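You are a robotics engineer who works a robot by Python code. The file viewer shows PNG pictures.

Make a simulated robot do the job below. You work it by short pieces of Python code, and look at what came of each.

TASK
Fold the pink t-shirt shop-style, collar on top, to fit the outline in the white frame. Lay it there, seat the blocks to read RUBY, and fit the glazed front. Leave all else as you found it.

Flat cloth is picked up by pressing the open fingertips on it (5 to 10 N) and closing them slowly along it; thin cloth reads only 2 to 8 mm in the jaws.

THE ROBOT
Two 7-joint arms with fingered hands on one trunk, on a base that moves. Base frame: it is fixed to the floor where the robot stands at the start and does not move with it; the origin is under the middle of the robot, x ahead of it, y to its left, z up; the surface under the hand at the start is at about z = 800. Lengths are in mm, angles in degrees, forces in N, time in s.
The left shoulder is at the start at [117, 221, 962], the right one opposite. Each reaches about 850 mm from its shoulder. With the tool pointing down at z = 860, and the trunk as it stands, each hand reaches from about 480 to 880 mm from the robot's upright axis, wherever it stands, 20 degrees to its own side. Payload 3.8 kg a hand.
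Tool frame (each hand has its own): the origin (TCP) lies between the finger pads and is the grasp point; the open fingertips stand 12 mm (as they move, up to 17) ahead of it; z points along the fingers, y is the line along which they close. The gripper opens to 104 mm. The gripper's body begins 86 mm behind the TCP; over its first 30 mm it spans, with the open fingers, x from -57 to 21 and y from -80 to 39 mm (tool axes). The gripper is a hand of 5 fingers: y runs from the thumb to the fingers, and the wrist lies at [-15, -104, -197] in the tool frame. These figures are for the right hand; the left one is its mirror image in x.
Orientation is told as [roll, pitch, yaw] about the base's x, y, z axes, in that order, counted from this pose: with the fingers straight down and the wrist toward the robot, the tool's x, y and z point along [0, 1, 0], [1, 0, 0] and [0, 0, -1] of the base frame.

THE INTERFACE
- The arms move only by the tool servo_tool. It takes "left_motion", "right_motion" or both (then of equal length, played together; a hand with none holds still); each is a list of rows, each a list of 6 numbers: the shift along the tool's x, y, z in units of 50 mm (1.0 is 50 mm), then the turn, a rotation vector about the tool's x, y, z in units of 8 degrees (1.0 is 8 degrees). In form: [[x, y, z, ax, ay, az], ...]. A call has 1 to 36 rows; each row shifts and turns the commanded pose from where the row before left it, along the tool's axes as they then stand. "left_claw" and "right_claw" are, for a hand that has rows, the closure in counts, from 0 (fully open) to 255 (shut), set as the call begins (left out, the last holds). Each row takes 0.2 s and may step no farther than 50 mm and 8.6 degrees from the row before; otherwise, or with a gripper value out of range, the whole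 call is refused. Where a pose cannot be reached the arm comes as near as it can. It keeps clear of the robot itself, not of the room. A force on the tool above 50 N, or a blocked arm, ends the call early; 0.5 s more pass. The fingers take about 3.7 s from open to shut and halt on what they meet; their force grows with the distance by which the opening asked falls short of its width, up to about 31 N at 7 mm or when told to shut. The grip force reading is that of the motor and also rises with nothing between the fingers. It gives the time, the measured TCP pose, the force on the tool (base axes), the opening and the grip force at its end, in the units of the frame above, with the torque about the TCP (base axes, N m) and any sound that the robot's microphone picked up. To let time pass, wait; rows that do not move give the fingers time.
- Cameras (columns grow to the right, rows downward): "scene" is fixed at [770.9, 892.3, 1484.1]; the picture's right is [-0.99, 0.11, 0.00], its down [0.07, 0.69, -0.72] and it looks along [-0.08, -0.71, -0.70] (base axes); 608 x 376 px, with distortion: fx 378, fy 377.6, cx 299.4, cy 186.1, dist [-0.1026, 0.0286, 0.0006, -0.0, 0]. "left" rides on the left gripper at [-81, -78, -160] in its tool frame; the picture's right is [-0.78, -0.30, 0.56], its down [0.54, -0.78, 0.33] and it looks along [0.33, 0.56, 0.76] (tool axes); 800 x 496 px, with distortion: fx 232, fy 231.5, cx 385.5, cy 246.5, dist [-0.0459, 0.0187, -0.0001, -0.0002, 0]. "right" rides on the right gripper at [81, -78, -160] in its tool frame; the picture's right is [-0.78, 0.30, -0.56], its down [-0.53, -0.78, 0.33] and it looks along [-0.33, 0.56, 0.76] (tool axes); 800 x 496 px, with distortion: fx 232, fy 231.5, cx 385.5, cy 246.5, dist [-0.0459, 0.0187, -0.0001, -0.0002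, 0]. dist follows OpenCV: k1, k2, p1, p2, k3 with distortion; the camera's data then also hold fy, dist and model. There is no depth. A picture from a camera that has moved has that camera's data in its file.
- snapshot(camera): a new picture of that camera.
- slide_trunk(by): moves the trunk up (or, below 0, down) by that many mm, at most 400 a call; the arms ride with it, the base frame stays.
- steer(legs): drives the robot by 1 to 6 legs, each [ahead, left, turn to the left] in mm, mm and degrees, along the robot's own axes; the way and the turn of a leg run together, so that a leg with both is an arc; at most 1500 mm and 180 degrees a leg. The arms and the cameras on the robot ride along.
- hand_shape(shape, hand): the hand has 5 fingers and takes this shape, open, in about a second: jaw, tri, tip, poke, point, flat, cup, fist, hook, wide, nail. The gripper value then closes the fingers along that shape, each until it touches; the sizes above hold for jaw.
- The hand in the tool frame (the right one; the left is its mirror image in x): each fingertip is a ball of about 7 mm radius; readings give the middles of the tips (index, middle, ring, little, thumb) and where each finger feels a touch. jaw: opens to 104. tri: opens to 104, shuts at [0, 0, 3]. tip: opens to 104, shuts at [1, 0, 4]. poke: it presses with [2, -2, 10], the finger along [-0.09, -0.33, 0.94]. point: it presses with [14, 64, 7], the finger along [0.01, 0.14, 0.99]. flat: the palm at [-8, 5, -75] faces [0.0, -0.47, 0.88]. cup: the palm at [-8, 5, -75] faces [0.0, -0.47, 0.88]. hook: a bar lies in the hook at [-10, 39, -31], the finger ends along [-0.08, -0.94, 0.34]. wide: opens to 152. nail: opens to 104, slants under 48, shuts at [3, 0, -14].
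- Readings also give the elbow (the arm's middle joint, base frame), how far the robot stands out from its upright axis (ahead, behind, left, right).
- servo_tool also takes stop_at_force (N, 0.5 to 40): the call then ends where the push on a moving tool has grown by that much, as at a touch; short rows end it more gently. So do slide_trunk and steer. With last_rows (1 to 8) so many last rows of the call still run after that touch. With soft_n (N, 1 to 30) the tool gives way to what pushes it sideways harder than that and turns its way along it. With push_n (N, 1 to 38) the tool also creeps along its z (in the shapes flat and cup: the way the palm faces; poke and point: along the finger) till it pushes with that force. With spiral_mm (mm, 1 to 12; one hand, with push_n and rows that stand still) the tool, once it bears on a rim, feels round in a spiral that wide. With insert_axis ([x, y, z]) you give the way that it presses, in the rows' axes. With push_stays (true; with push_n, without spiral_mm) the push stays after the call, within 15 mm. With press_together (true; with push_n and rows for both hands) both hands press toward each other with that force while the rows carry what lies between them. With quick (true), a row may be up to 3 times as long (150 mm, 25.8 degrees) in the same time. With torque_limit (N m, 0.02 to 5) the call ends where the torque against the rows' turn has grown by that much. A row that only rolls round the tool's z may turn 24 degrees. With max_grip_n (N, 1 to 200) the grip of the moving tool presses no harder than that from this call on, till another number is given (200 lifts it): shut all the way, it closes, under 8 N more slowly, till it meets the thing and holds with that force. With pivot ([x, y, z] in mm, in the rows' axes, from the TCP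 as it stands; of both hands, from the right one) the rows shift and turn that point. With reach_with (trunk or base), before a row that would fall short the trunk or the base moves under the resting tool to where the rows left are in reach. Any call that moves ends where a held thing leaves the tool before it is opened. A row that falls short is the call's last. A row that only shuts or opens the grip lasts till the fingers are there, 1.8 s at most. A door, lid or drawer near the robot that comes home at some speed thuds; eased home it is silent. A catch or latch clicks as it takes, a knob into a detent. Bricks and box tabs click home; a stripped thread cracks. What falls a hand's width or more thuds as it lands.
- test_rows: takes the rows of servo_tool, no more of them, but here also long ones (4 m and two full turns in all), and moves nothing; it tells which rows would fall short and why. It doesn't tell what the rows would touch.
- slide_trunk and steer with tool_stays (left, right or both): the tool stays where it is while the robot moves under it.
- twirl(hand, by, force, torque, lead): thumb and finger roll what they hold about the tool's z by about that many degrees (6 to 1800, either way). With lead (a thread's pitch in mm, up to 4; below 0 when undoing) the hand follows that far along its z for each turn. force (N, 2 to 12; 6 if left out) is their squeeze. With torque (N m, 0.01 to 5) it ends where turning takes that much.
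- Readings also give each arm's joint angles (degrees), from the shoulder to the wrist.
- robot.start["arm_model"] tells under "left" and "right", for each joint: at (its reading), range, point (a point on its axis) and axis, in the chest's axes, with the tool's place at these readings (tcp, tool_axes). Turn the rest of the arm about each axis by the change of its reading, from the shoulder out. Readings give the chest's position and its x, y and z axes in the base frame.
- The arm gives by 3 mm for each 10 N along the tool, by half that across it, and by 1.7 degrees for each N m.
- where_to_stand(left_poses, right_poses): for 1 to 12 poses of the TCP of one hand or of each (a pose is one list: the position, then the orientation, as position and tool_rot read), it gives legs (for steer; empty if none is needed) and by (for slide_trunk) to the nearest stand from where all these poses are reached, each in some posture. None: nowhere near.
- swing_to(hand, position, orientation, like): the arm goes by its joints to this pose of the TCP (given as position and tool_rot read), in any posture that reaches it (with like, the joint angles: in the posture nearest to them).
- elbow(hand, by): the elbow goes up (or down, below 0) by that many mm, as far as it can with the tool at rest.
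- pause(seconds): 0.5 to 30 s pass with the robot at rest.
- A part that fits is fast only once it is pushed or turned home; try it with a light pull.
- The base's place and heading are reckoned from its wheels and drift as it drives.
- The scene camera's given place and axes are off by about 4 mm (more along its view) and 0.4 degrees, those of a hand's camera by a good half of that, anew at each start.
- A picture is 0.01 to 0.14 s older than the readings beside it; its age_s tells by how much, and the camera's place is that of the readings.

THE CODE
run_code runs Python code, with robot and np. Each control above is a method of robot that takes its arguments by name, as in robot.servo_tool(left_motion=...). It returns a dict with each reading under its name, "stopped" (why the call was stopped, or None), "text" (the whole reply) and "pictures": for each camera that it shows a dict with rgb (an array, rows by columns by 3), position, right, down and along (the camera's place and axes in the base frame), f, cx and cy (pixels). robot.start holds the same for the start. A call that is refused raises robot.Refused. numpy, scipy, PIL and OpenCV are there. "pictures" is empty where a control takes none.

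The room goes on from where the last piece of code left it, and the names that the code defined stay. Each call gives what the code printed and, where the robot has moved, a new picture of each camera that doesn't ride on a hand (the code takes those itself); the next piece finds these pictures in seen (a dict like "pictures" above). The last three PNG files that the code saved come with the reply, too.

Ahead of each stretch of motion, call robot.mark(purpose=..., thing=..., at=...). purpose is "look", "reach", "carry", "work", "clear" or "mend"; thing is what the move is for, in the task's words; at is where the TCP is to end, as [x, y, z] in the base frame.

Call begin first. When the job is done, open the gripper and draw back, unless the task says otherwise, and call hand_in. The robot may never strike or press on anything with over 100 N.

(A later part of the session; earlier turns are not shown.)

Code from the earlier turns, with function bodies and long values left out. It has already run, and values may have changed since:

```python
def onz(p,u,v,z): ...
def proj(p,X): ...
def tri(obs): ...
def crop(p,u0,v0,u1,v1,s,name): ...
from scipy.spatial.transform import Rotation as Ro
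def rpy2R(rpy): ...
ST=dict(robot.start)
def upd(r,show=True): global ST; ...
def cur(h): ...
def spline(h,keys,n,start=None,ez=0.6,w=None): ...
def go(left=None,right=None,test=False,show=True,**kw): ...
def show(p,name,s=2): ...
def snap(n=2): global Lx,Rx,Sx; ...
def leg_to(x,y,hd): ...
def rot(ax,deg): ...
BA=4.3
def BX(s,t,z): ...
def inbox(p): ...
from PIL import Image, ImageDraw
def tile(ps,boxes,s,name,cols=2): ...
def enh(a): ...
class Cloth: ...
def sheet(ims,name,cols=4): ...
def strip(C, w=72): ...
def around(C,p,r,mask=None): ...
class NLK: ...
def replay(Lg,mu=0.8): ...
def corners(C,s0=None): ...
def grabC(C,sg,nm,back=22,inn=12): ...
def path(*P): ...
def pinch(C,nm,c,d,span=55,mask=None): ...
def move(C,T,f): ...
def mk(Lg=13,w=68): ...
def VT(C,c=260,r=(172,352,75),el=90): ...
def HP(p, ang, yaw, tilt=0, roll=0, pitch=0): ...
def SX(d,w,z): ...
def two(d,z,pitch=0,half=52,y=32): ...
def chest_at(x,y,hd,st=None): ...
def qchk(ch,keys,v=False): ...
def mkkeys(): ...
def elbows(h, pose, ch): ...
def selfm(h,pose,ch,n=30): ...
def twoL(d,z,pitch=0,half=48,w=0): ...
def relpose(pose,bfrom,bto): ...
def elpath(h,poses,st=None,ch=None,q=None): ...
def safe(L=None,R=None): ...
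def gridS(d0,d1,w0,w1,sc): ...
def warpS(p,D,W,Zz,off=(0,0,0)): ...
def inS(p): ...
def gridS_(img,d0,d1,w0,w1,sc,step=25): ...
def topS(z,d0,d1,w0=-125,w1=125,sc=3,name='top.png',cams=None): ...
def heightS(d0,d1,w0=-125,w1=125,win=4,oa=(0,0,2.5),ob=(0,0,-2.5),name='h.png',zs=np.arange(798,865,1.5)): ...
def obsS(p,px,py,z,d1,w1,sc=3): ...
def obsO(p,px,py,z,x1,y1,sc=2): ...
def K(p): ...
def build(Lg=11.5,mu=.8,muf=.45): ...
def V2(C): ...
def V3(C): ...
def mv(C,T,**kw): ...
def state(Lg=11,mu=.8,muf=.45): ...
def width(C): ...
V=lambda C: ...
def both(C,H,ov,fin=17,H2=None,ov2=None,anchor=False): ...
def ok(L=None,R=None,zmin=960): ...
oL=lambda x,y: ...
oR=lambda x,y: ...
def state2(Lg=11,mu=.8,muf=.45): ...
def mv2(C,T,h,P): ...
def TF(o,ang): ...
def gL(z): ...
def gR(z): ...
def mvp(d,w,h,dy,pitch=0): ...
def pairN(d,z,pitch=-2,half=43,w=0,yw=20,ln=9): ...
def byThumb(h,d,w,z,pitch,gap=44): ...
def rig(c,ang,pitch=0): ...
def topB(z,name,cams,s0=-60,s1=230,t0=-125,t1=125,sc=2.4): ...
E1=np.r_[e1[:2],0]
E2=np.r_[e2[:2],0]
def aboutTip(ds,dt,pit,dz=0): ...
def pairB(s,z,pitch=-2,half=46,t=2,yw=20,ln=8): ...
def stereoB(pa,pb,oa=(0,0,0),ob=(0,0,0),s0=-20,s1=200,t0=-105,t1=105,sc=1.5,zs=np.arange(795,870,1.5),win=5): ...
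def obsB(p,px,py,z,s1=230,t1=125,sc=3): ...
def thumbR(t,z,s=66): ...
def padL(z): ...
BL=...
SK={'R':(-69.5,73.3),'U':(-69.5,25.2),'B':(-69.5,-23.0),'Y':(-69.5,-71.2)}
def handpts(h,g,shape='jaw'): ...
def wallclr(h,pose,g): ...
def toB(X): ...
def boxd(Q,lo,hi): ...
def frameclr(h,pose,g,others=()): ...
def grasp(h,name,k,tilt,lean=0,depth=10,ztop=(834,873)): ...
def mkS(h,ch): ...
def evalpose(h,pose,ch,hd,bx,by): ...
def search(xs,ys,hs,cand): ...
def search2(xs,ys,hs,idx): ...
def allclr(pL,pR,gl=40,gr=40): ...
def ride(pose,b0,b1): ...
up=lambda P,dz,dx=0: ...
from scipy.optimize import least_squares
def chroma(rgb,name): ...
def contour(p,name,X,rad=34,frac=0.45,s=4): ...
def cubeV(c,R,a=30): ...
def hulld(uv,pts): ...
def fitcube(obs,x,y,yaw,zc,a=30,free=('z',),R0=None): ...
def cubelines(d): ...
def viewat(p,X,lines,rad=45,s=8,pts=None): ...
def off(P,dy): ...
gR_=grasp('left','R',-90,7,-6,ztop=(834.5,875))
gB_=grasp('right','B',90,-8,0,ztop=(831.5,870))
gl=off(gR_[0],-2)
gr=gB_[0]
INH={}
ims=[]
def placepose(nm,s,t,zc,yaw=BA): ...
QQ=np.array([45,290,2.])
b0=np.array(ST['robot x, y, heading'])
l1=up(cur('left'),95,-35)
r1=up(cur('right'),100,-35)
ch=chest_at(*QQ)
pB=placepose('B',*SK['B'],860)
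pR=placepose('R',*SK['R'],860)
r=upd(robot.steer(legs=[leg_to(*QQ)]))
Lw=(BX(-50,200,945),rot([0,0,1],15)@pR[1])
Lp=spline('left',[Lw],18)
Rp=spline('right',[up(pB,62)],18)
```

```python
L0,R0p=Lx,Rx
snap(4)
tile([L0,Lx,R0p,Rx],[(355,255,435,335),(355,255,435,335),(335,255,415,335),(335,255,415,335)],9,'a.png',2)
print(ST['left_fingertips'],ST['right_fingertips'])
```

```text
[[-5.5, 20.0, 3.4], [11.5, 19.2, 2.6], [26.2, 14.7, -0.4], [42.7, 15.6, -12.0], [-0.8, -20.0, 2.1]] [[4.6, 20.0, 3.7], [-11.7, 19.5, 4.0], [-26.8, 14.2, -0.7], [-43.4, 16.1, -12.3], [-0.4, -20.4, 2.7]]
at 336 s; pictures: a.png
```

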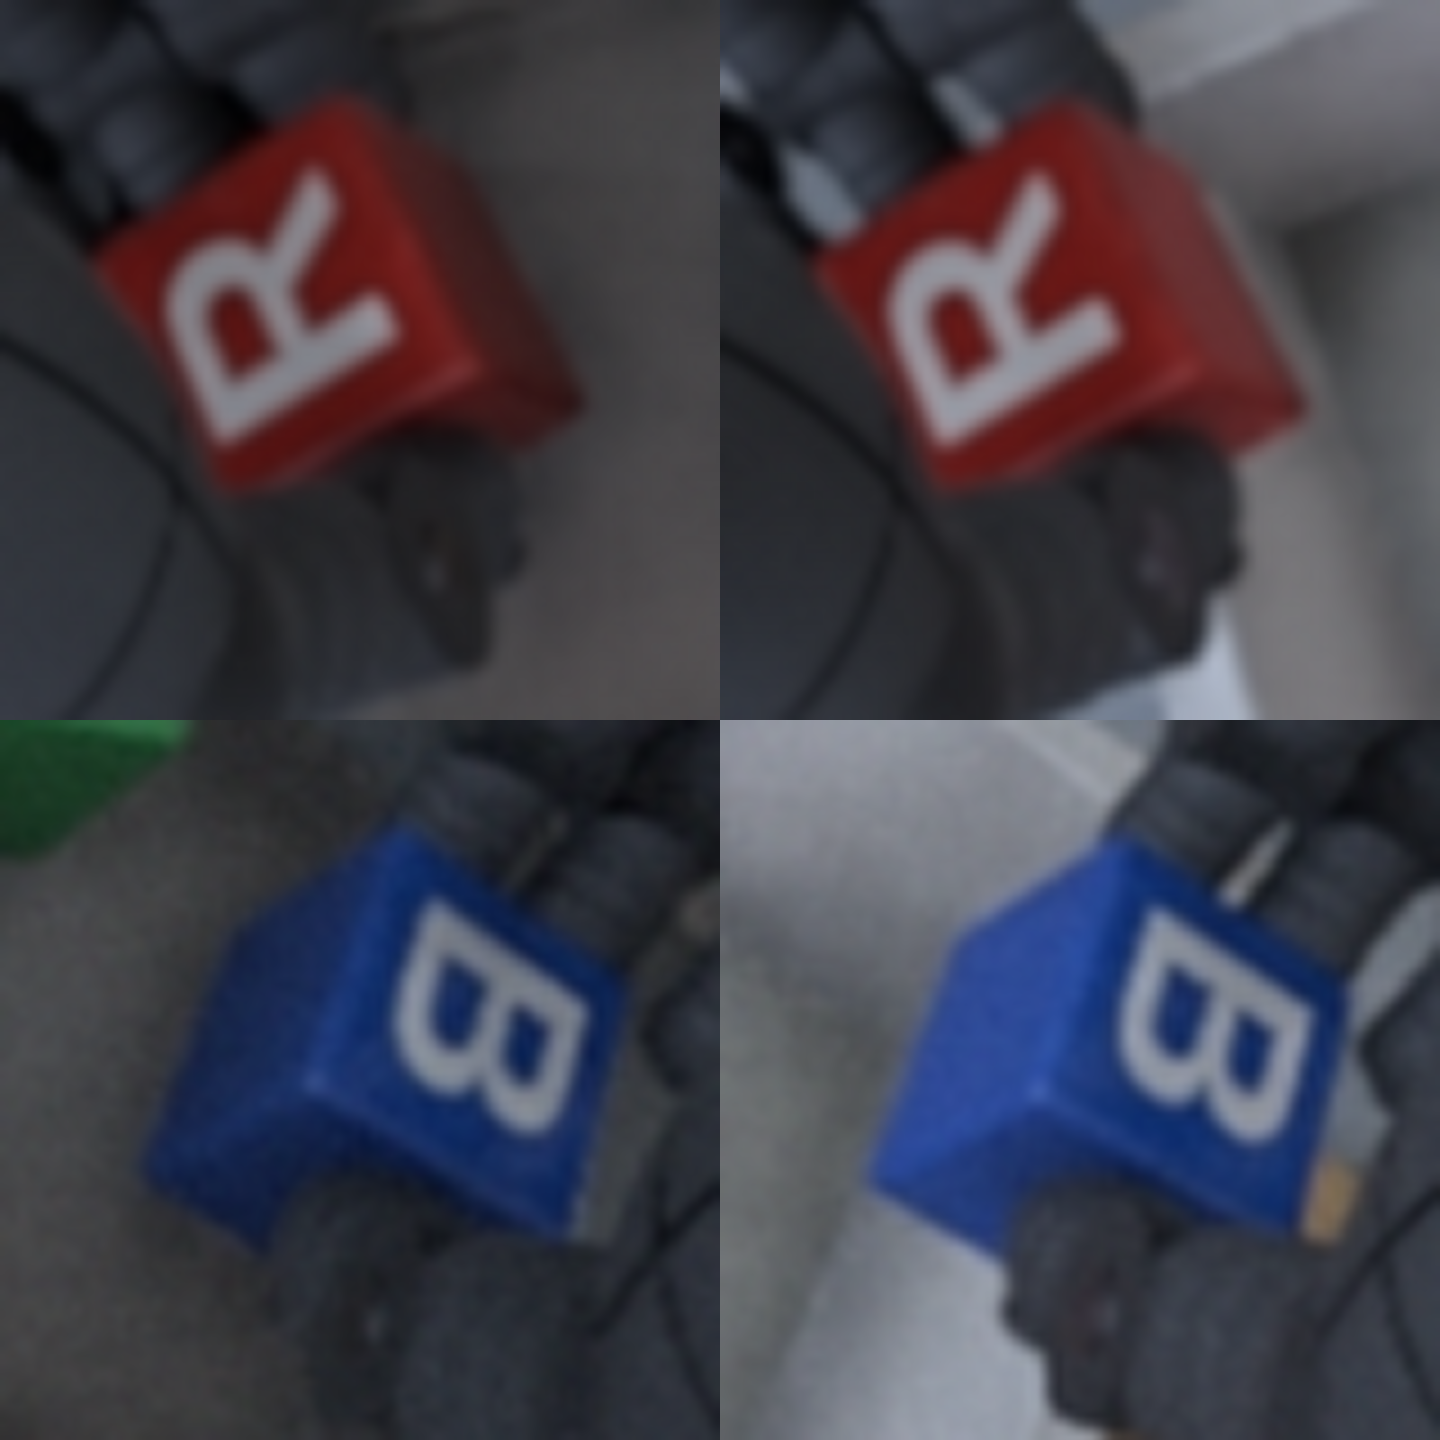

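```python
def fitinhand(h,p,uvs,signs,c0,R0_,a=29.5,pri=1.0):
    # cube axes taken along the hand's (nominal) axes: signs in tool-like axes (x,y,z), z down
    ph,Rh=cur(h)
    def f(q):
        Rb=Ro.from_rotvec(q[3:]).as_matrix(); V_=q[:3]+(np.array(signs,float)*a/2)@Rb.T
        return np.r_[(proj(p,ph+V_@Rh.T)-uvs).ravel(),pri*0.5*(q[1]-c0[1]),pri*0.15*(q[2]-c0[2])]
    o=least_squares(f,np.r_[c0,0,0,0]); print(h,'centre',o.x[:3].round(1),'rotvec',np.degrees(o.x[3:]).round(1),'res',f(o.x).round(1))
    return o.x[:3],Ro.from_rotvec(o.x[3:]).as_matrix()
px=lambda pts,u0,v0,ox,oy,s=9:np.array([((x-ox+0.5)/s-0.5+u0,(y-oy+0.5)/s-0.5+v0) for x,y in pts])
cR,RR=fitinhand('left',Lx,px([(812,262),(1072,88),(1198,368),(940,500),(1312,410),(1190,170)],355,255,720,0),[(1,1,-1),(-1,1,-1),(-1,-1,-1),(1,-1,-1),(-1,-1,1),(-1,1,1)],np.array([2,0,8.]),None)
cB,RB=fitinhand('right',Rx,px([(1122,832),(1352,990),(1302,1250),(1040,1092),(868,1188),(960,938)],335,255,720,720),[(1,1,-1),(-1,1,-1),(-1,-1,-1),(1,-1,-1),(1,-1,1),(1,1,1)],np.array([-2,-0.5,8.5]),None)
for nm,h in (('R','left'),('B','right')):
    k=-90 if nm=='R' else 90
    Rb=INH[nm][1]@rpy2R([0,0,k]); print(nm,'if upright at grasp: rotvec',np.degrees(Ro.from_matrix(Rb).as_rotvec()).round(1))
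```

```text
left centre [ 4.   2.5 12.6] rotvec [-2.7  6.3 -4. ] res [ 1.1 -1.3 -0.4  0.   0.5 -1.2 -1.   2.6  0.2  0.3 -0.3 -0.1  1.3  0.7]
right centre [-4.3 -0.5 11.5] rotvec [9.2 0.1 1.6] res [ 0.2 -0.2  0.3 -0.4 -0.3  0.1  0.1  0.1 -0.1 -0.  -0.2  0.3  0.   0.5]
R if upright at grasp: rotvec [-7.2  5.8 -3.1]
B if upright at grasp: rotvec [ 8.1 -0.1  3. ]
at 336 s; pictures: none, as the robot has not moved
```

```python
cR,RR=fitinhand('left',Lx,px([(812,262),(1072,88),(1198,368),(1312,410),(1190,170)],355,255,720,0),[(1,1,-1),(-1,1,-1),(-1,-1,-1),(-1,-1,1),(-1,1,1)],np.array([2,0,8.]),None)
print(inbox(Lx['position']),inbox(Rx['position']))
robot.mark(purpose='carry',thing='block B',at=list(map(float,pB[0])))
r=go(Lp,Rp)
snap(3)
topB(846,'d.png',(Lx,Rx),s0=-135,s1=-15,t0=-125,t1=125,sc=3.6)
show(Rx,'a.png',1.6)
print(inbox(Lx['position']),inbox(Rx['position']))
```

```text
left centre [2.9 0.7 9.5] rotvec [-3.6  5.5 -3.8] res [ 0.2 -0.6 -0.9  0.3  0.4 -0.   0.6  0.7 -0.3 -0.3  0.4  0.2]
[ 121.3   34.7 1100.2] [  32.9  -11.5 1072.8]
t 341.0 stopped: None
  left [526.8, 411.7, 943.8] [-5.9, 7.1, -74.1] F [0.0, -0.1, -0.4] gap 23.8 gf 18.0 el [348.1, 730.2, 1015.0] q [124.8, 51.2, -73.4, 104.7, 118.7, -85.6, -13.4]
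  right [521.4, 187.5, 929.6] [0.0, -8.0, 97.2] F [-0.8, 0.8, 0.8] gap 23.8 gf 17.6 el [342.2, -162.0, 987.0] q [117.8, 60.3, -71.4, 108.2, 131.4, -78.0, -42.6]
 extra {'left_touch': [[-5.8, 14.8, 4.1], [10.8, 14.7, 4.8], None, None, [1.0, -15.8, 1.9]], 'right_touch': [[6.5, 14.6, 1.9], [-11.0, 14.1, 2.6], None, None, [0.0, -14.7, 3.2]], "left joints allow a turn about the tool's z of": [80.0, -180.0], "right joints allow a turn about the tool's z of": [220.0, -130.0], 'stops so far': 1}
[-122.4  244.6 1119.4] [-145.3 -124.5 1077.2]
at 341 s; pictures: scene, d.png, a.png
```

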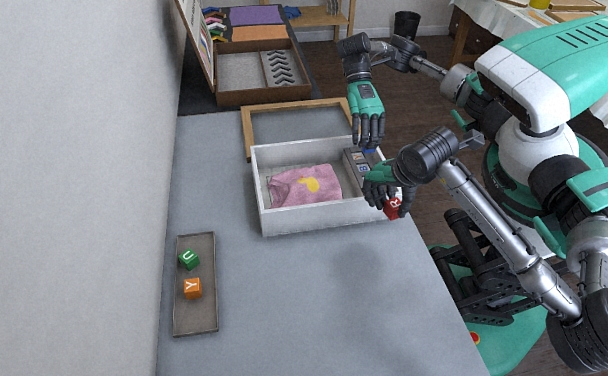

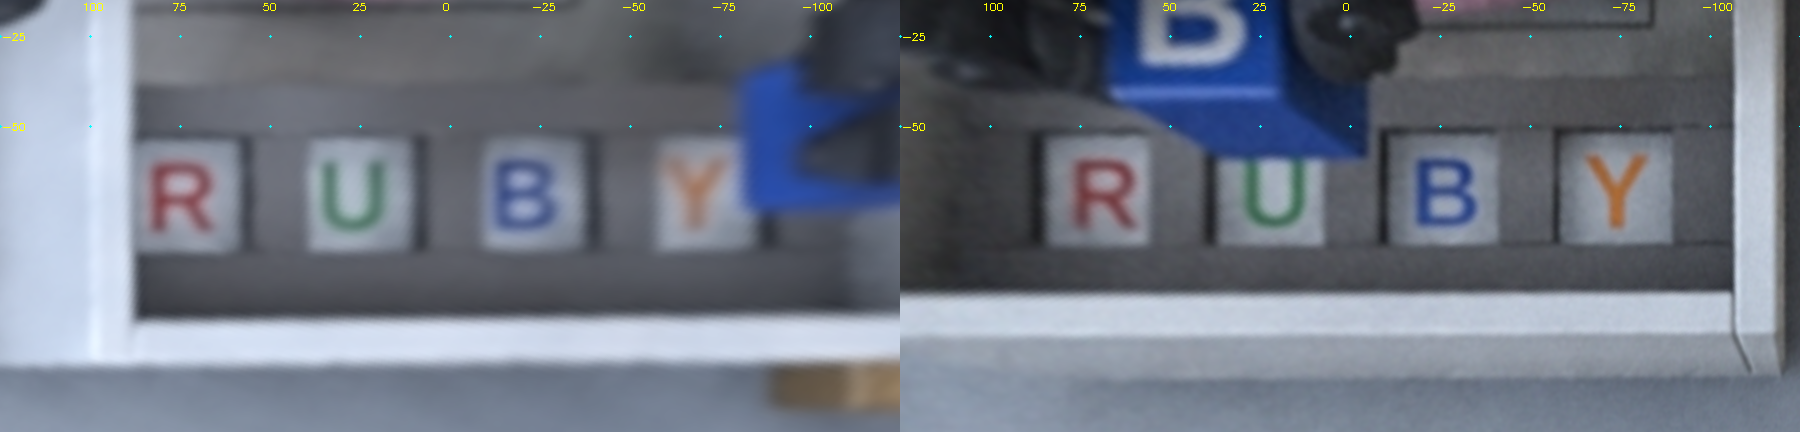

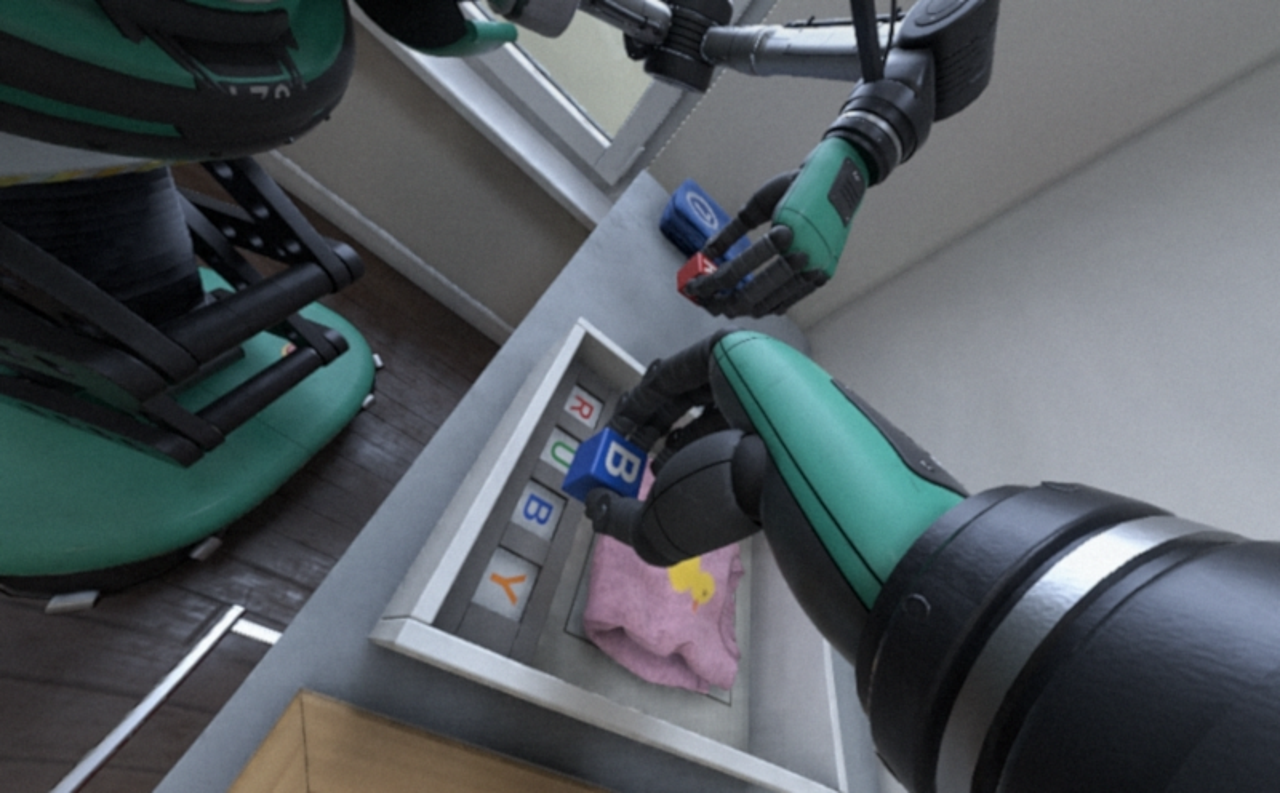

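```python
import inspect
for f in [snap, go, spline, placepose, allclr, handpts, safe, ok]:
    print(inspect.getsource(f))
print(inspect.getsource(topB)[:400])
snap(200)
Image.fromarray(Rx['rgb']).resize((1600,992),Image.BICUBIC).save('r.png')
Image.fromarray(Sx['rgb']).resize((1216,752),Image.BICUBIC).save('s.png')
```

```text
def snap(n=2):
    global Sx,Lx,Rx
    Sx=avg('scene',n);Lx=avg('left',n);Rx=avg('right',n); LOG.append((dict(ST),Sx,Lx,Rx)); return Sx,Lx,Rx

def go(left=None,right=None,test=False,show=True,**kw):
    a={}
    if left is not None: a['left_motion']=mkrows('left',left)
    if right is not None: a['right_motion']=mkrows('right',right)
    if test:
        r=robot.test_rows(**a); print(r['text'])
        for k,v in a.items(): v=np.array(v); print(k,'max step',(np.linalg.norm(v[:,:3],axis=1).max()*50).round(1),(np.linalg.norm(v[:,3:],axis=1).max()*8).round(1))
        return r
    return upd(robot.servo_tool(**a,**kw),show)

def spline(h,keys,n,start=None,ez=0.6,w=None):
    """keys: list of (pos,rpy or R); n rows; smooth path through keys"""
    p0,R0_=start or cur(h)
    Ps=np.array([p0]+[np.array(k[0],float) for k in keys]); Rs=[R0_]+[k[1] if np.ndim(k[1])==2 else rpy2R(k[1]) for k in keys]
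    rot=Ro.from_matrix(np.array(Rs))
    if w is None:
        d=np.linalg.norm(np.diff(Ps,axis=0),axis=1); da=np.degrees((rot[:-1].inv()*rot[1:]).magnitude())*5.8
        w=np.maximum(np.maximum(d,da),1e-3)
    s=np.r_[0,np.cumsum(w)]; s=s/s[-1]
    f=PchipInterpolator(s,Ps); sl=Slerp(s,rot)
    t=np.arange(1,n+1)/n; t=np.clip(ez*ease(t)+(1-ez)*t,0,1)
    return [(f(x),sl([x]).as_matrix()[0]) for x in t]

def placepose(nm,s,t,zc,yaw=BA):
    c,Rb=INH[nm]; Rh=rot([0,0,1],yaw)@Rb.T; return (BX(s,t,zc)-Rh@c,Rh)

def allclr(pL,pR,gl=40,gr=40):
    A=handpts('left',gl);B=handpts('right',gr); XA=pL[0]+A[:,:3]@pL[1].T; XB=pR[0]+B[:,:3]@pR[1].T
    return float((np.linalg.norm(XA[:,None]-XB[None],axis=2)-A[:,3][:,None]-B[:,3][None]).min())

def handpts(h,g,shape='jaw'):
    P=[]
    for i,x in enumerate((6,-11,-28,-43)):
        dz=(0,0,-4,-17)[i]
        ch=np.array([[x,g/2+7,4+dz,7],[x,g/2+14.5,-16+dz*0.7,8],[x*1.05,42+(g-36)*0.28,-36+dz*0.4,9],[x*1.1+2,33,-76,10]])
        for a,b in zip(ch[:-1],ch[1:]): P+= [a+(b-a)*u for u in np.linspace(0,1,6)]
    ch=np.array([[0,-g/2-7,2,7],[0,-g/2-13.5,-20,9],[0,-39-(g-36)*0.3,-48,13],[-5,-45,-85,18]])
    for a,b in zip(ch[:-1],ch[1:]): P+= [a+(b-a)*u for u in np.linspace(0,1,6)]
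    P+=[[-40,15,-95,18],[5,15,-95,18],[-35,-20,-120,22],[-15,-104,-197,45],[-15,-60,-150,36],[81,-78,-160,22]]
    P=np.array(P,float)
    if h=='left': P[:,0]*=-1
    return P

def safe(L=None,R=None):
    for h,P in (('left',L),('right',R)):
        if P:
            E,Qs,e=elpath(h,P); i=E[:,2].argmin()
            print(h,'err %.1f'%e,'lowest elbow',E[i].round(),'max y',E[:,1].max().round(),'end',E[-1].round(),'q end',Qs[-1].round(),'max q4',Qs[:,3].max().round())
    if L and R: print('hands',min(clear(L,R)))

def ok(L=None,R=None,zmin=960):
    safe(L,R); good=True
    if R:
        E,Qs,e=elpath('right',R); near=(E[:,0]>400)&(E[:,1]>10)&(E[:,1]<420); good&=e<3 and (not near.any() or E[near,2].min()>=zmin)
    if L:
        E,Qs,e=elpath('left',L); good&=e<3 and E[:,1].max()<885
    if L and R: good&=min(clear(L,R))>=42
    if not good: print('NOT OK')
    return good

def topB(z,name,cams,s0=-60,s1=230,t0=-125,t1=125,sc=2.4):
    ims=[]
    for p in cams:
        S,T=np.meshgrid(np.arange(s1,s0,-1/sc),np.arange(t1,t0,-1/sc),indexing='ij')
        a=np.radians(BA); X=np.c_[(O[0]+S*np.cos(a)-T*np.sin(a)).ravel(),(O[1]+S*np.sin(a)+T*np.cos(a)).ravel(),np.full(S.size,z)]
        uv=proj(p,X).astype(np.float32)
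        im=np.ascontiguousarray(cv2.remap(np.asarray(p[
at 341 s; pictures: r.png, s.png
```

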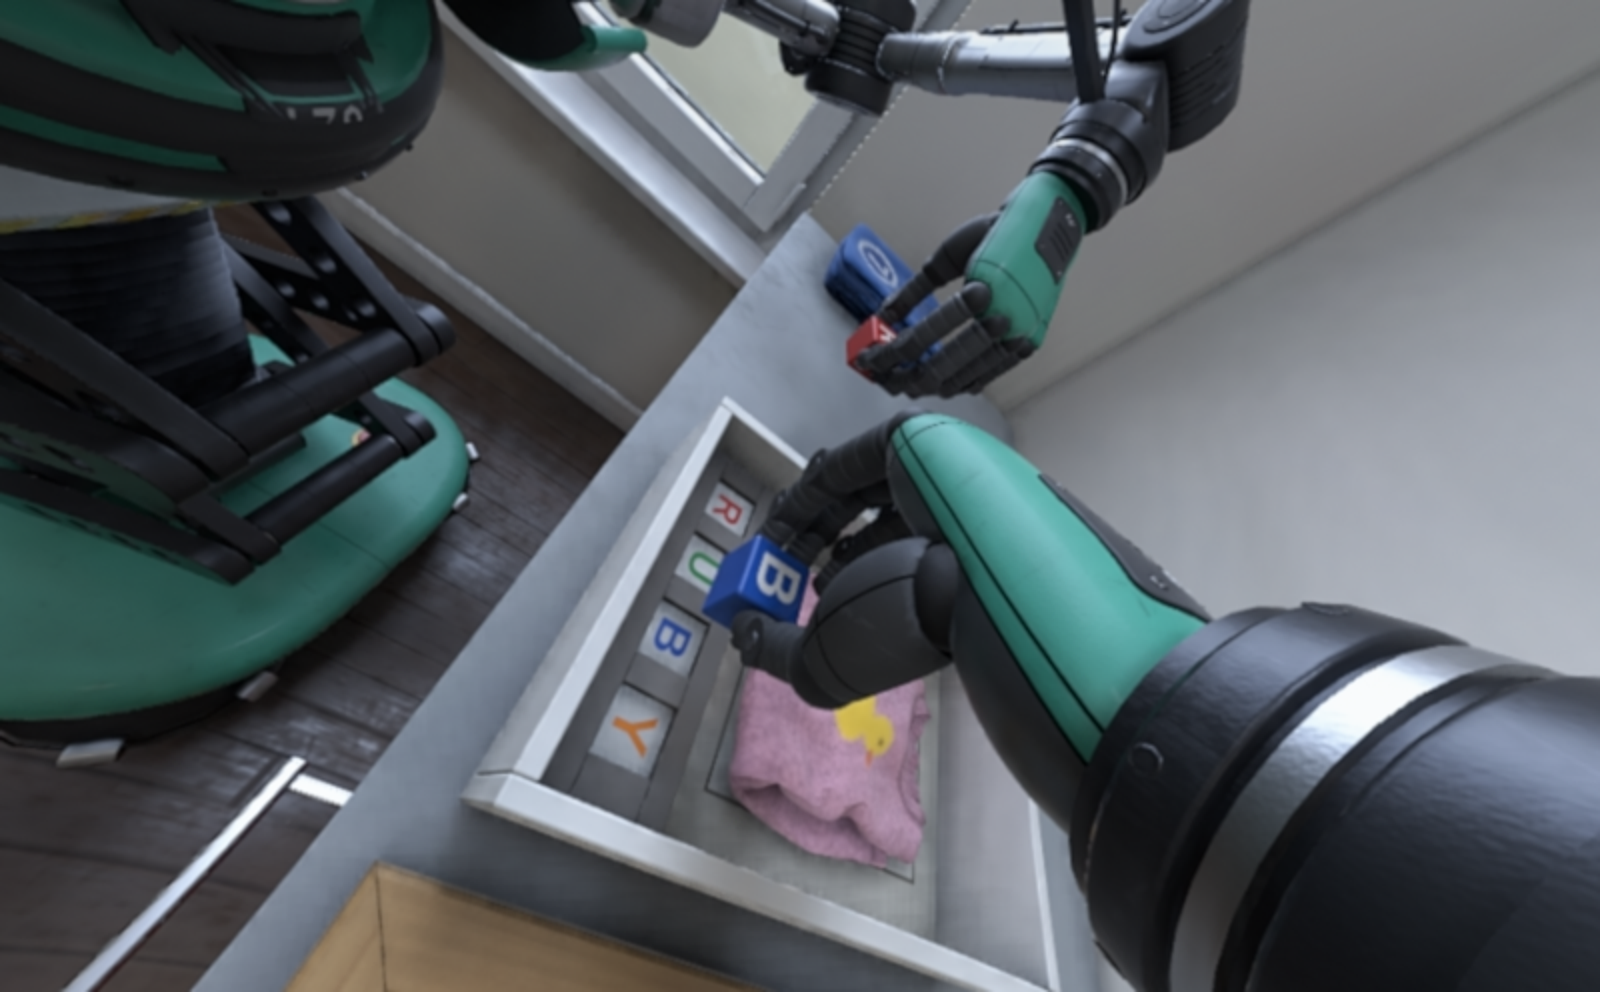

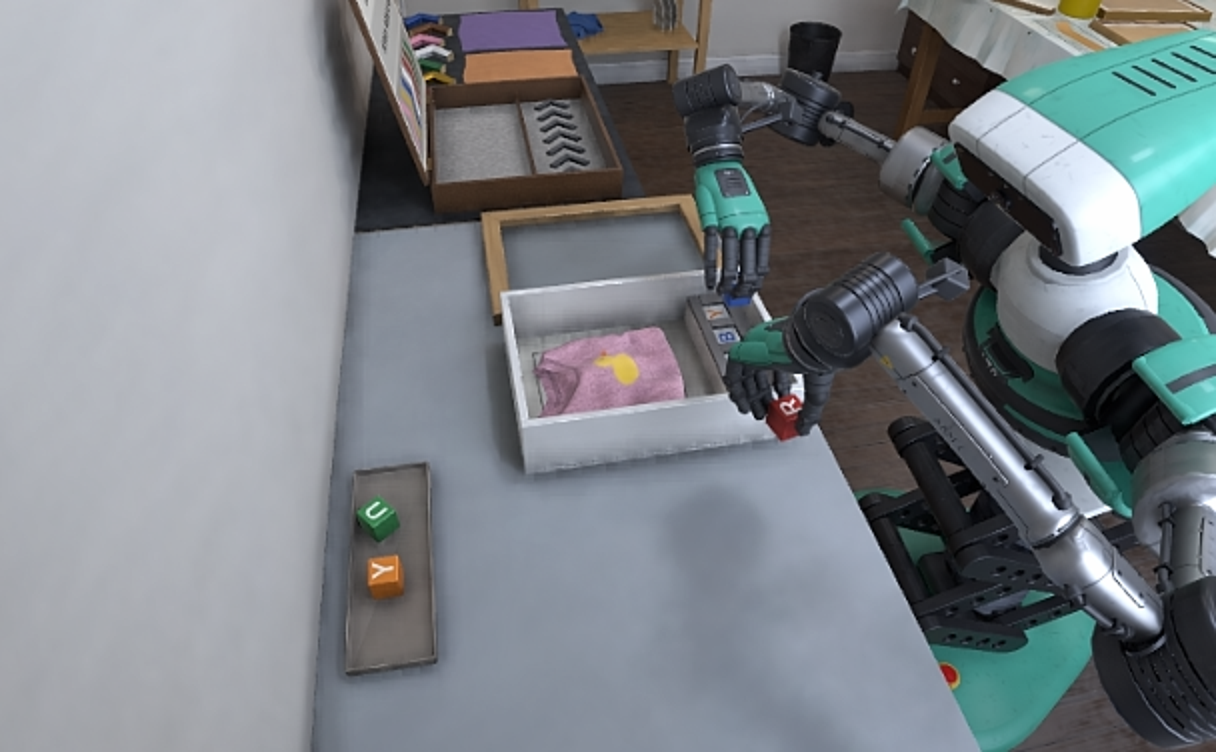

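```python
Rh0=Rx; STh0=dict(ST)
INH['B']=(np.array([-3.0,-0.9,9.5]),INH['B'][1])
pB1=placepose('B',-67.8,-24.3,868,BA+0.5)
print(pB1[0], frameclr('right',pB1,26))
Rr=spline('right',[pB1],6)
if ok(None,Rr):
    robot.mark(purpose='carry',thing='block B',at=pB1[0].round().tolist())
    go(None,Rr,stop_at_force=5)
    snap(8)
    crop(Rx,280,220,420,400,8,'r.png')
```

```text
[521.28435687 184.33431371 877.52683778] 20.743924467598237
right err 0.0 lowest elbow [ 330. -171.  976.] max y -163.0 end [ 330. -171.  976.] q end [115.  64. -77. 112. 130. -72. -48.] max q4 112.0
t 344.1 stopped: None
  left [526.7, 411.6, 943.9] [-5.8, 7.1, -74.1] F [-0.4, 0.0, -0.6] gap 25.1 gf 17.9 el [349.1, 730.0, 1013.1] q [125.2, 51.1, -73.2, 104.6, 118.9, -85.9, -13.2]
  right [520.3, 184.0, 878.2] [0.1, -8.1, 97.7] F [-1.1, 0.7, 0.8] gap 23.8 gf 18.0 el [330.9, -171.0, 972.2] q [114.4, 63.6, -75.4, 112.1, 129.7, -73.2, -47.3]
 extra {'left_touch': [[-5.9, 14.6, 3.9], [10.8, 14.2, 4.3], None, None, [-0.4, -16.2, 2.5]], 'right_touch': [[6.2, 14.9, 3.5], [-11.2, 13.6, 3.1], None, None, [0.0, -15.2, 3.0]], "right joints allow a turn about the tool's z of": [230.0, -140.0], 'stops so far': 1}
at 344 s; pictures: scene, r.png
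```

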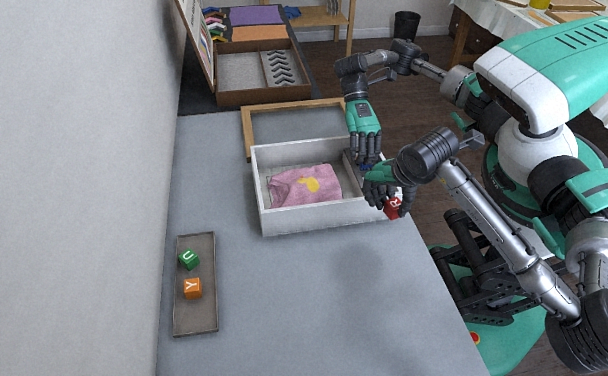

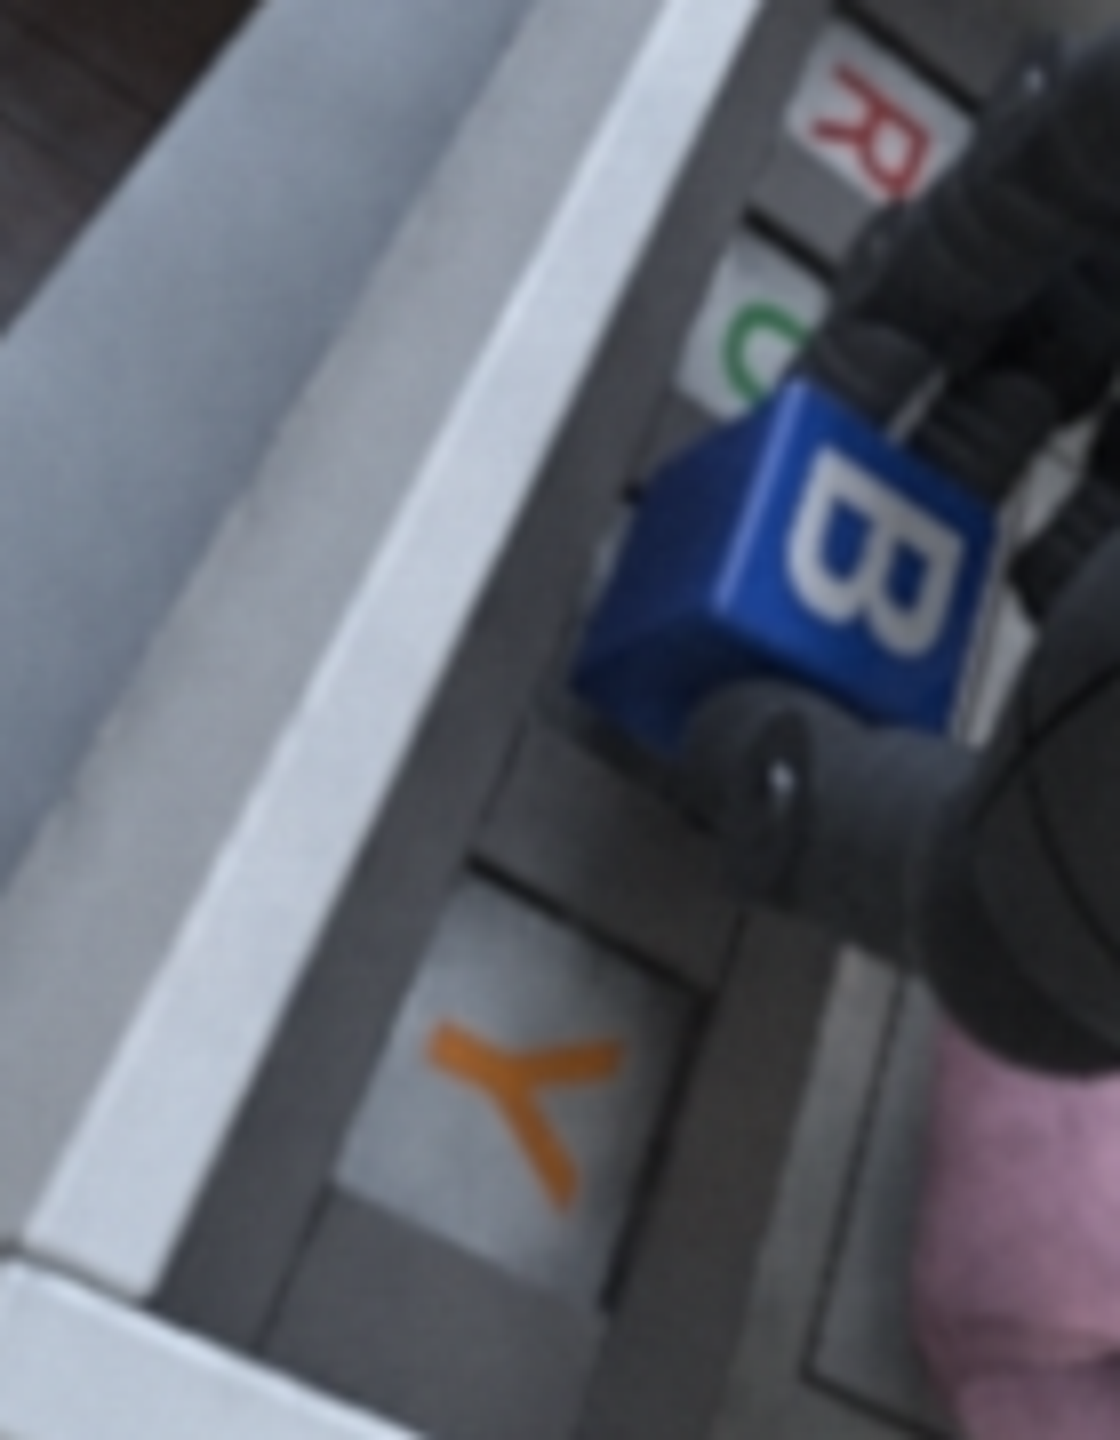

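```python
Rh1=Rx
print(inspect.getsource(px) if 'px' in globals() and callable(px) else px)
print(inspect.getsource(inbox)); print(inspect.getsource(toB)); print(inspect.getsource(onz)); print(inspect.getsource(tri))
crop(Rh0,280,230,420,410,8,'r0.png')
```

```text
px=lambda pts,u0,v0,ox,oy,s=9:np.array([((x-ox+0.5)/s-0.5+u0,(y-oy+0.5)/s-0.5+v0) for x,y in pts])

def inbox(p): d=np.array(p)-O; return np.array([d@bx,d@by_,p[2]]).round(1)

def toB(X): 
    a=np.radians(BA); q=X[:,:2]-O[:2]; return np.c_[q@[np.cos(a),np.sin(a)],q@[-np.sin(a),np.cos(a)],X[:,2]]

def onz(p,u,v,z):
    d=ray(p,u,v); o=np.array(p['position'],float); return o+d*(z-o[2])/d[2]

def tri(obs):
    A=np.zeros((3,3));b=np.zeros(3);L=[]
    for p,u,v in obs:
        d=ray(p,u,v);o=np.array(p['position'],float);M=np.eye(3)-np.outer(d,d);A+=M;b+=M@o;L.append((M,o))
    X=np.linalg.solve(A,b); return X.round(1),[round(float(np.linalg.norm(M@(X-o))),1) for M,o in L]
at 344 s; pictures: r0.png
```

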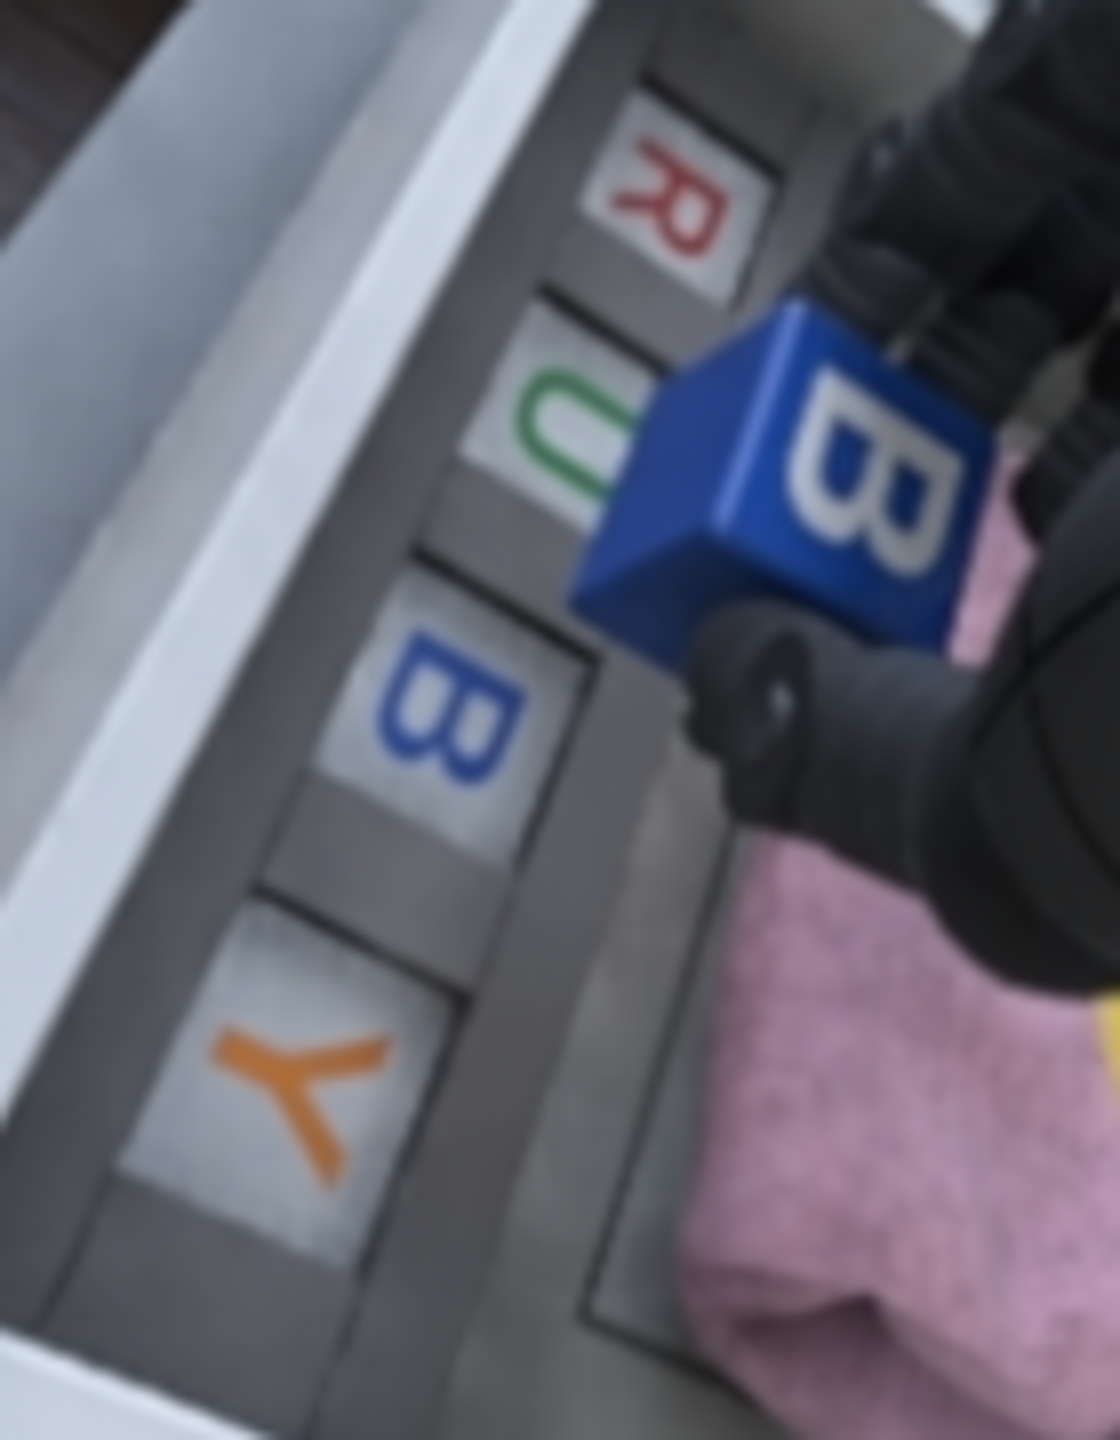

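```python
c0={('Y',0):(253,880),('Y',1):(470,997),('Y',2):(360,1280),('Y',3):(117,1167),('B',0):(415,545),('B',1):(600,657),('B',2):(513,872),('B',3):(313,765),('U',0):(540,285),('U',3):(458,452),('R',0):(645,72),('R',1):(783,178),('R',2):(730,310),('R',3):(580,203)}
c1={('Y',0):(470,852),('Y',1):(713,995),('Y',2):(607,1315),('Y',3):(335,1187),('B',0):(625,487),('B',3):(535,712),('U',0):(746,208),('U',3):(672,385),('R',3):(785,135)}
IDX=dict(R=1.5,U=0.5,B=-0.5,Y=-1.5); CS=[(-1,1),(1,1),(1,-1),(-1,-1)]
def sockpt(q,nm,i):
    s0,t0,z,pitch,w,a=q
    ds=CS[i][0]*w/2; dt=IDX[nm]*pitch+CS[i][1]*w/2; a=np.radians(a)
    return BX(s0+ds*np.cos(a)-dt*np.sin(a),t0+ds*np.sin(a)+dt*np.cos(a),z)
def fitsock(obs,fix={}):
    q0=np.array([-68,0,846,48.2,32.5,0.]); fr=[i for i in range(6) if i not in fix]
    def un(x):
        q=q0.copy(); q[fr]=x
        for i,v in fix.items(): q[i]=v
        return q
    def f(x):
        q=un(x); r=[]
        for p,c,u0,v0,s in obs:
            r.append((proj(p,np.array([sockpt(q,*k) for k in c]))-px(list(c.values()),u0,v0,0,0,s)).ravel())
        return np.concatenate(r)
    o=least_squares(f,q0[fr]); print(un(o.x).round(2),'rms',np.sqrt(np.mean(o.fun**2)).round(2)); return un(o.x)
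qs=fitsock([(Rh0,c0,280,230,8),(Rh1,c1,280,220,8)])
for z in (840,843,846,849):
    fitsock([(Rh0,c0,280,230,8)],{2:z}); fitsock([(Rh1,c1,280,220,8)],{2:z})
# block pose from corners
uv=px([(572,687),(640,497),(797,376),(715,612),(1002,513)],280,220,0,0,8)
sg=np.array([(-1,-1,-1),(-1,1,-1),(-1,1,1),(-1,-1,1),(1,1,1)],float)
for a in (29,29.5,30):
    def f(q):
        R=Ro.from_rotvec(np.radians(q[3:])).as_matrix(); V_=q[:3]+(sg*a/2)@R.T
        return (proj(Rh1,np.array([BX(*v) for v in V_]))-uv).ravel()
    o=least_squares(f,[-68,-24,868,0,0,0]); print(a,o.x.round(1),o.fun.round(1))
print(inbox(Rh1['position']))
```

```text
[-67.73  -2.38 849.28  47.71  31.38   0.21] rms 0.48
[-64.8    2.74 840.    49.72  32.74   0.2 ] rms 0.36
[-63.26   4.   840.    50.05  33.07   0.06] rms 0.53
[-65.81   1.13 843.    49.09  32.33   0.2 ] rms 0.36
[-64.59   1.86 843.    49.24  32.54   0.06] rms 0.53
[-66.83  -0.48 846.    48.46  31.92   0.2 ] rms 0.36
[-65.93  -0.29 846.    48.43  32.01   0.06] rms 0.53
[-67.85  -2.09 849.    47.83  31.5    0.2 ] rms 0.36
[-67.26  -2.44 849.    47.62  31.47   0.06] rms 0.53
29 [-67.7 -24.9 868.4  -2.7  -0.9   1.4] [-0.4  1.5  1.1 -1.6 -0.7  0.4  0.5 -0.8 -0.5  0.5]
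29.5 [-66.4 -23.1 865.7  -2.7  -0.9   1.4] [-0.4  1.5  1.1 -1.6 -0.7  0.4  0.5 -0.8 -0.5  0.5]
30 [-65.  -21.3 863.   -2.7  -0.9   1.4] [-0.4  1.5  1.1 -1.6 -0.7  0.4  0.5 -0.8 -0.5  0.5]
[-145.8 -128.9 1025.6]
at 344 s; pictures: none, as the robot has not moved
```

```python
p,R=cur('right')
Rn=rot([0,0,1],-0.7)@R
d=E2*(-1.3)+E1*0.0
d=np.r_[d[:2],0]
Rr=[(p+d+[0,0,-1.5],Rn)]+[(p+d+[0,0,-1.5-1.5*i],Rn) for i in range(1,9)]
robot.mark(purpose='carry',thing='block B',at=(p+d+[0,0,-9]).round().tolist())
r=go(None,Rr,stop_at_force=4)
snap(8)
crop(Rx,280,220,420,400,8,'r.png')
```

```text
t 346.2 stopped: stopped in row 8 (right hand): the force on the tool changed by as much as was asked; the commanded pose now lies on the row's line, as far along as the tool got
  left [526.6, 411.7, 943.8] [-5.8, 7.1, -74.1] F [-0.3, 0.1, -0.6] gap 25.1 gf 18.1 el [349.1, 730.0, 1013.1] q [125.2, 51.1, -73.2, 104.6, 118.9, -85.9, -13.2]
  right [520.1, 182.2, 870.8] [0.1, -8.0, 97.2] F [-0.7, 0.9, 2.6] gap 23.8 gf 17.3 el [327.9, -172.9, 969.0] q [113.4, 64.3, -75.5, 112.7, 129.0, -72.4, -47.5]
 extra {'left_touch': [[-6.1, 14.9, 3.7], [10.9, 13.0, 4.1], None, None, [-0.2, -15.8, 1.7]], 'right_touch': [[6.7, 15.2, 2.7], [-11.2, 14.9, 3.0], None, None, [0.3, -14.9, 2.8]], "right joints allow a turn about the tool's z of": [220.0, -140.0], 'stops so far': 1, 'stopped in row 8 (right hand)': "the force on the tool changed by as much as was asked; the commanded pose now lies on the row's line, as far along as the tool got"}
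at 346 s; pictures: scene, r.png
```

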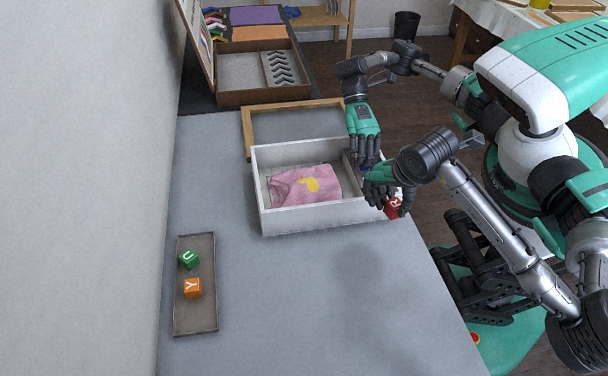

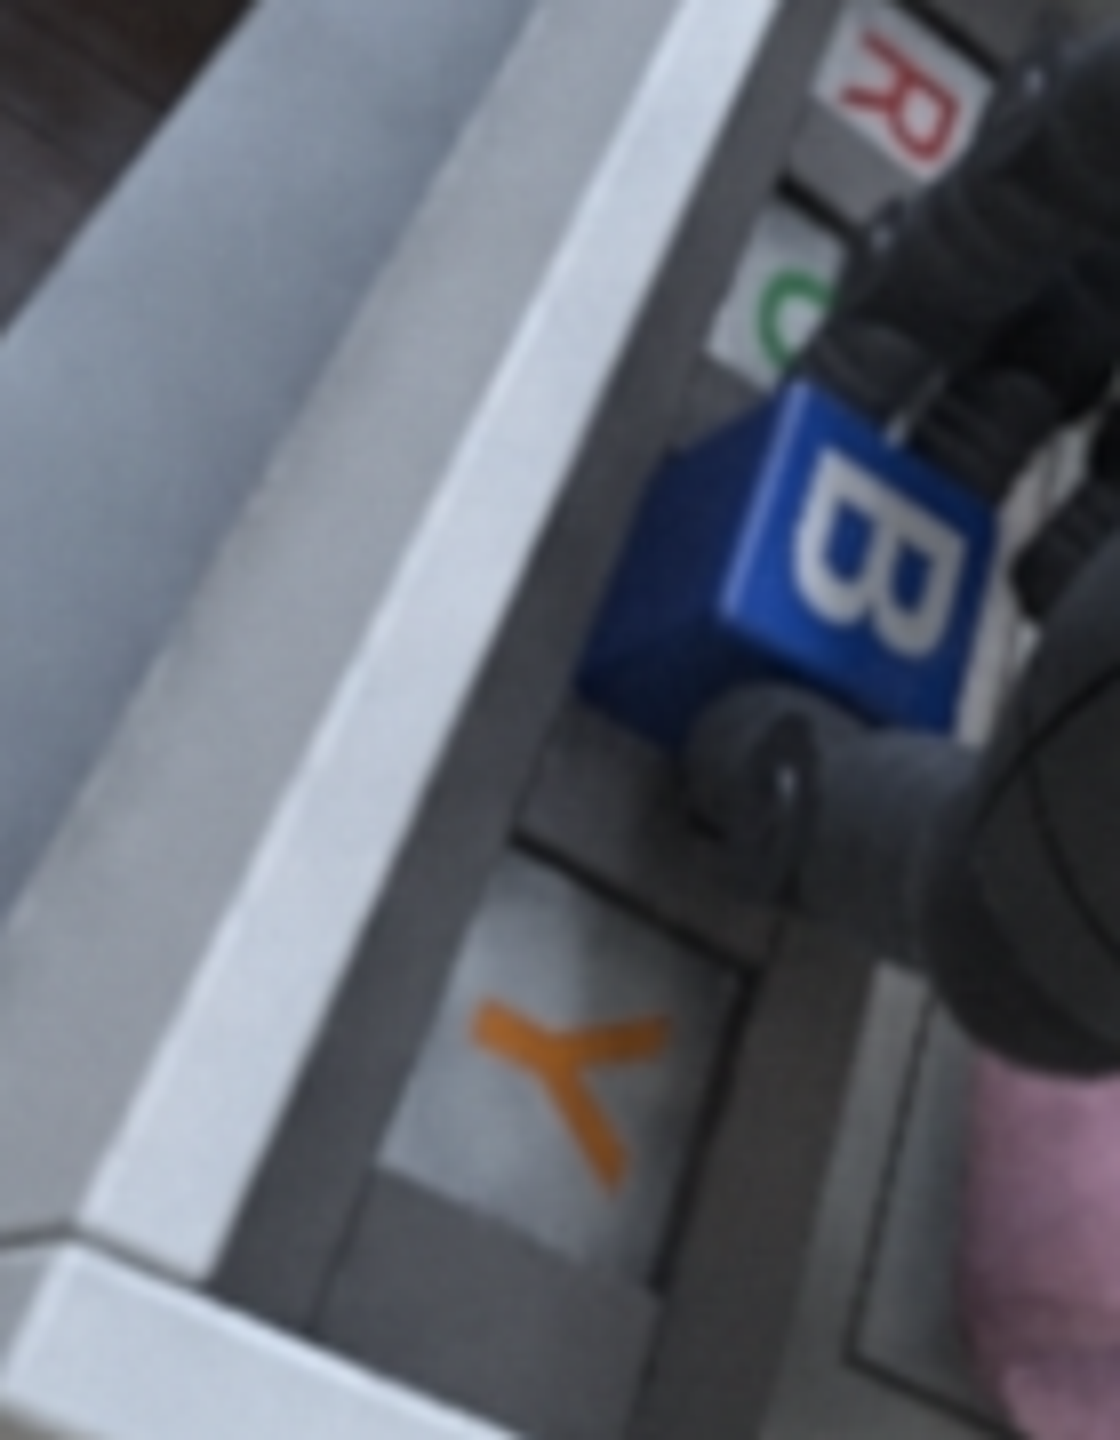

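```python
p,R=cur('right'); ax=(R.T@[0,0,-1.]).round(4).tolist()
robot.mark(purpose='work',thing='block B',at=(p+[0,0,-2]).round().tolist())
r=upd(robot.servo_tool(right_motion=[[0]*6]*3,push_n=7,spiral_mm=3,insert_axis=ax))
print(r['text'][:600])
snap(8)
crop(Rx,280,220,420,400,8,'r.png')
```

```text
t 363.3 stopped: None
  left [526.4, 411.5, 944.0] [-5.8, 7.1, -74.1] F [-0.1, -0.1, -0.5] gap 23.8 gf 17.9 el [349.1, 730.0, 1013.1] q [125.2, 51.1, -73.2, 104.6, 118.9, -85.9, -13.2]
  right [522.4, 186.9, 866.3] [0.5, -6.8, 97.1] F [-1.2, -0.8, 4.4] gap 23.8 gf 18.0 el [336.0, -168.0, 963.2] q [110.6, 62.4, -72.6, 112.2, 126.4, -73.7, -45.4]
 extra {'left_mean force': [-0.28, -0.08, -0.51], 'left_touch': [[-7.2, 15.7, 4.1], [11.6, 13.5, 3.7], None, None, [-1.2, -15.9, 2.9]], 'right_mean force': [0.0, 0.65, 4.98], 'right_touch': [[5.6, 14.2, 3.1], [-9.5, 14.0, 2.7], None, None, [-0.2, -15.1, 3.6]], "right joints allow a turn about the tool's z of": [230.0, -140.0], 'the right tool went since the first touch': [2.1, 4.2, -4.0], 'stops so far': 1}
time_s: 363.3
left_position: [526.4, 411.5, 944.0]
left_tool_rot: [-5.8, 7.1, -74.1]
left_force: [-0.1, -0.1, -0.5]
left_mean force: [-0.28, -0.08, -0.51]
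left_wrist_torque: [-0.01, -0.02, 0.0]
left_finger_gap: 23.8
left_grasp_force: 17.9
left_shape: jaw
left_fingertips: [[-6.6, 19.7, 4.2], [11.3, 19.2, 2.9], [26.2, 14.7, -0.4], [42.7, 15.6, -12.0], [-1.5, -20.2, 3.1]]
left_touch: [[-7.2, 15.7, 4.1], [11.6, 13.5, 3.7], -, -, [-1.2, -15.9, 2.9]]
left_joint angles: [125.2, 51.1, -73.2, 104.6, 118.9, -85.9, -13.2]
left_elbow: [349.1, 730.0, 1013.1]
right_position: [522.4, 186.9, 866.3]
right_tool
at 363 s; pictures: scene, r.png
```

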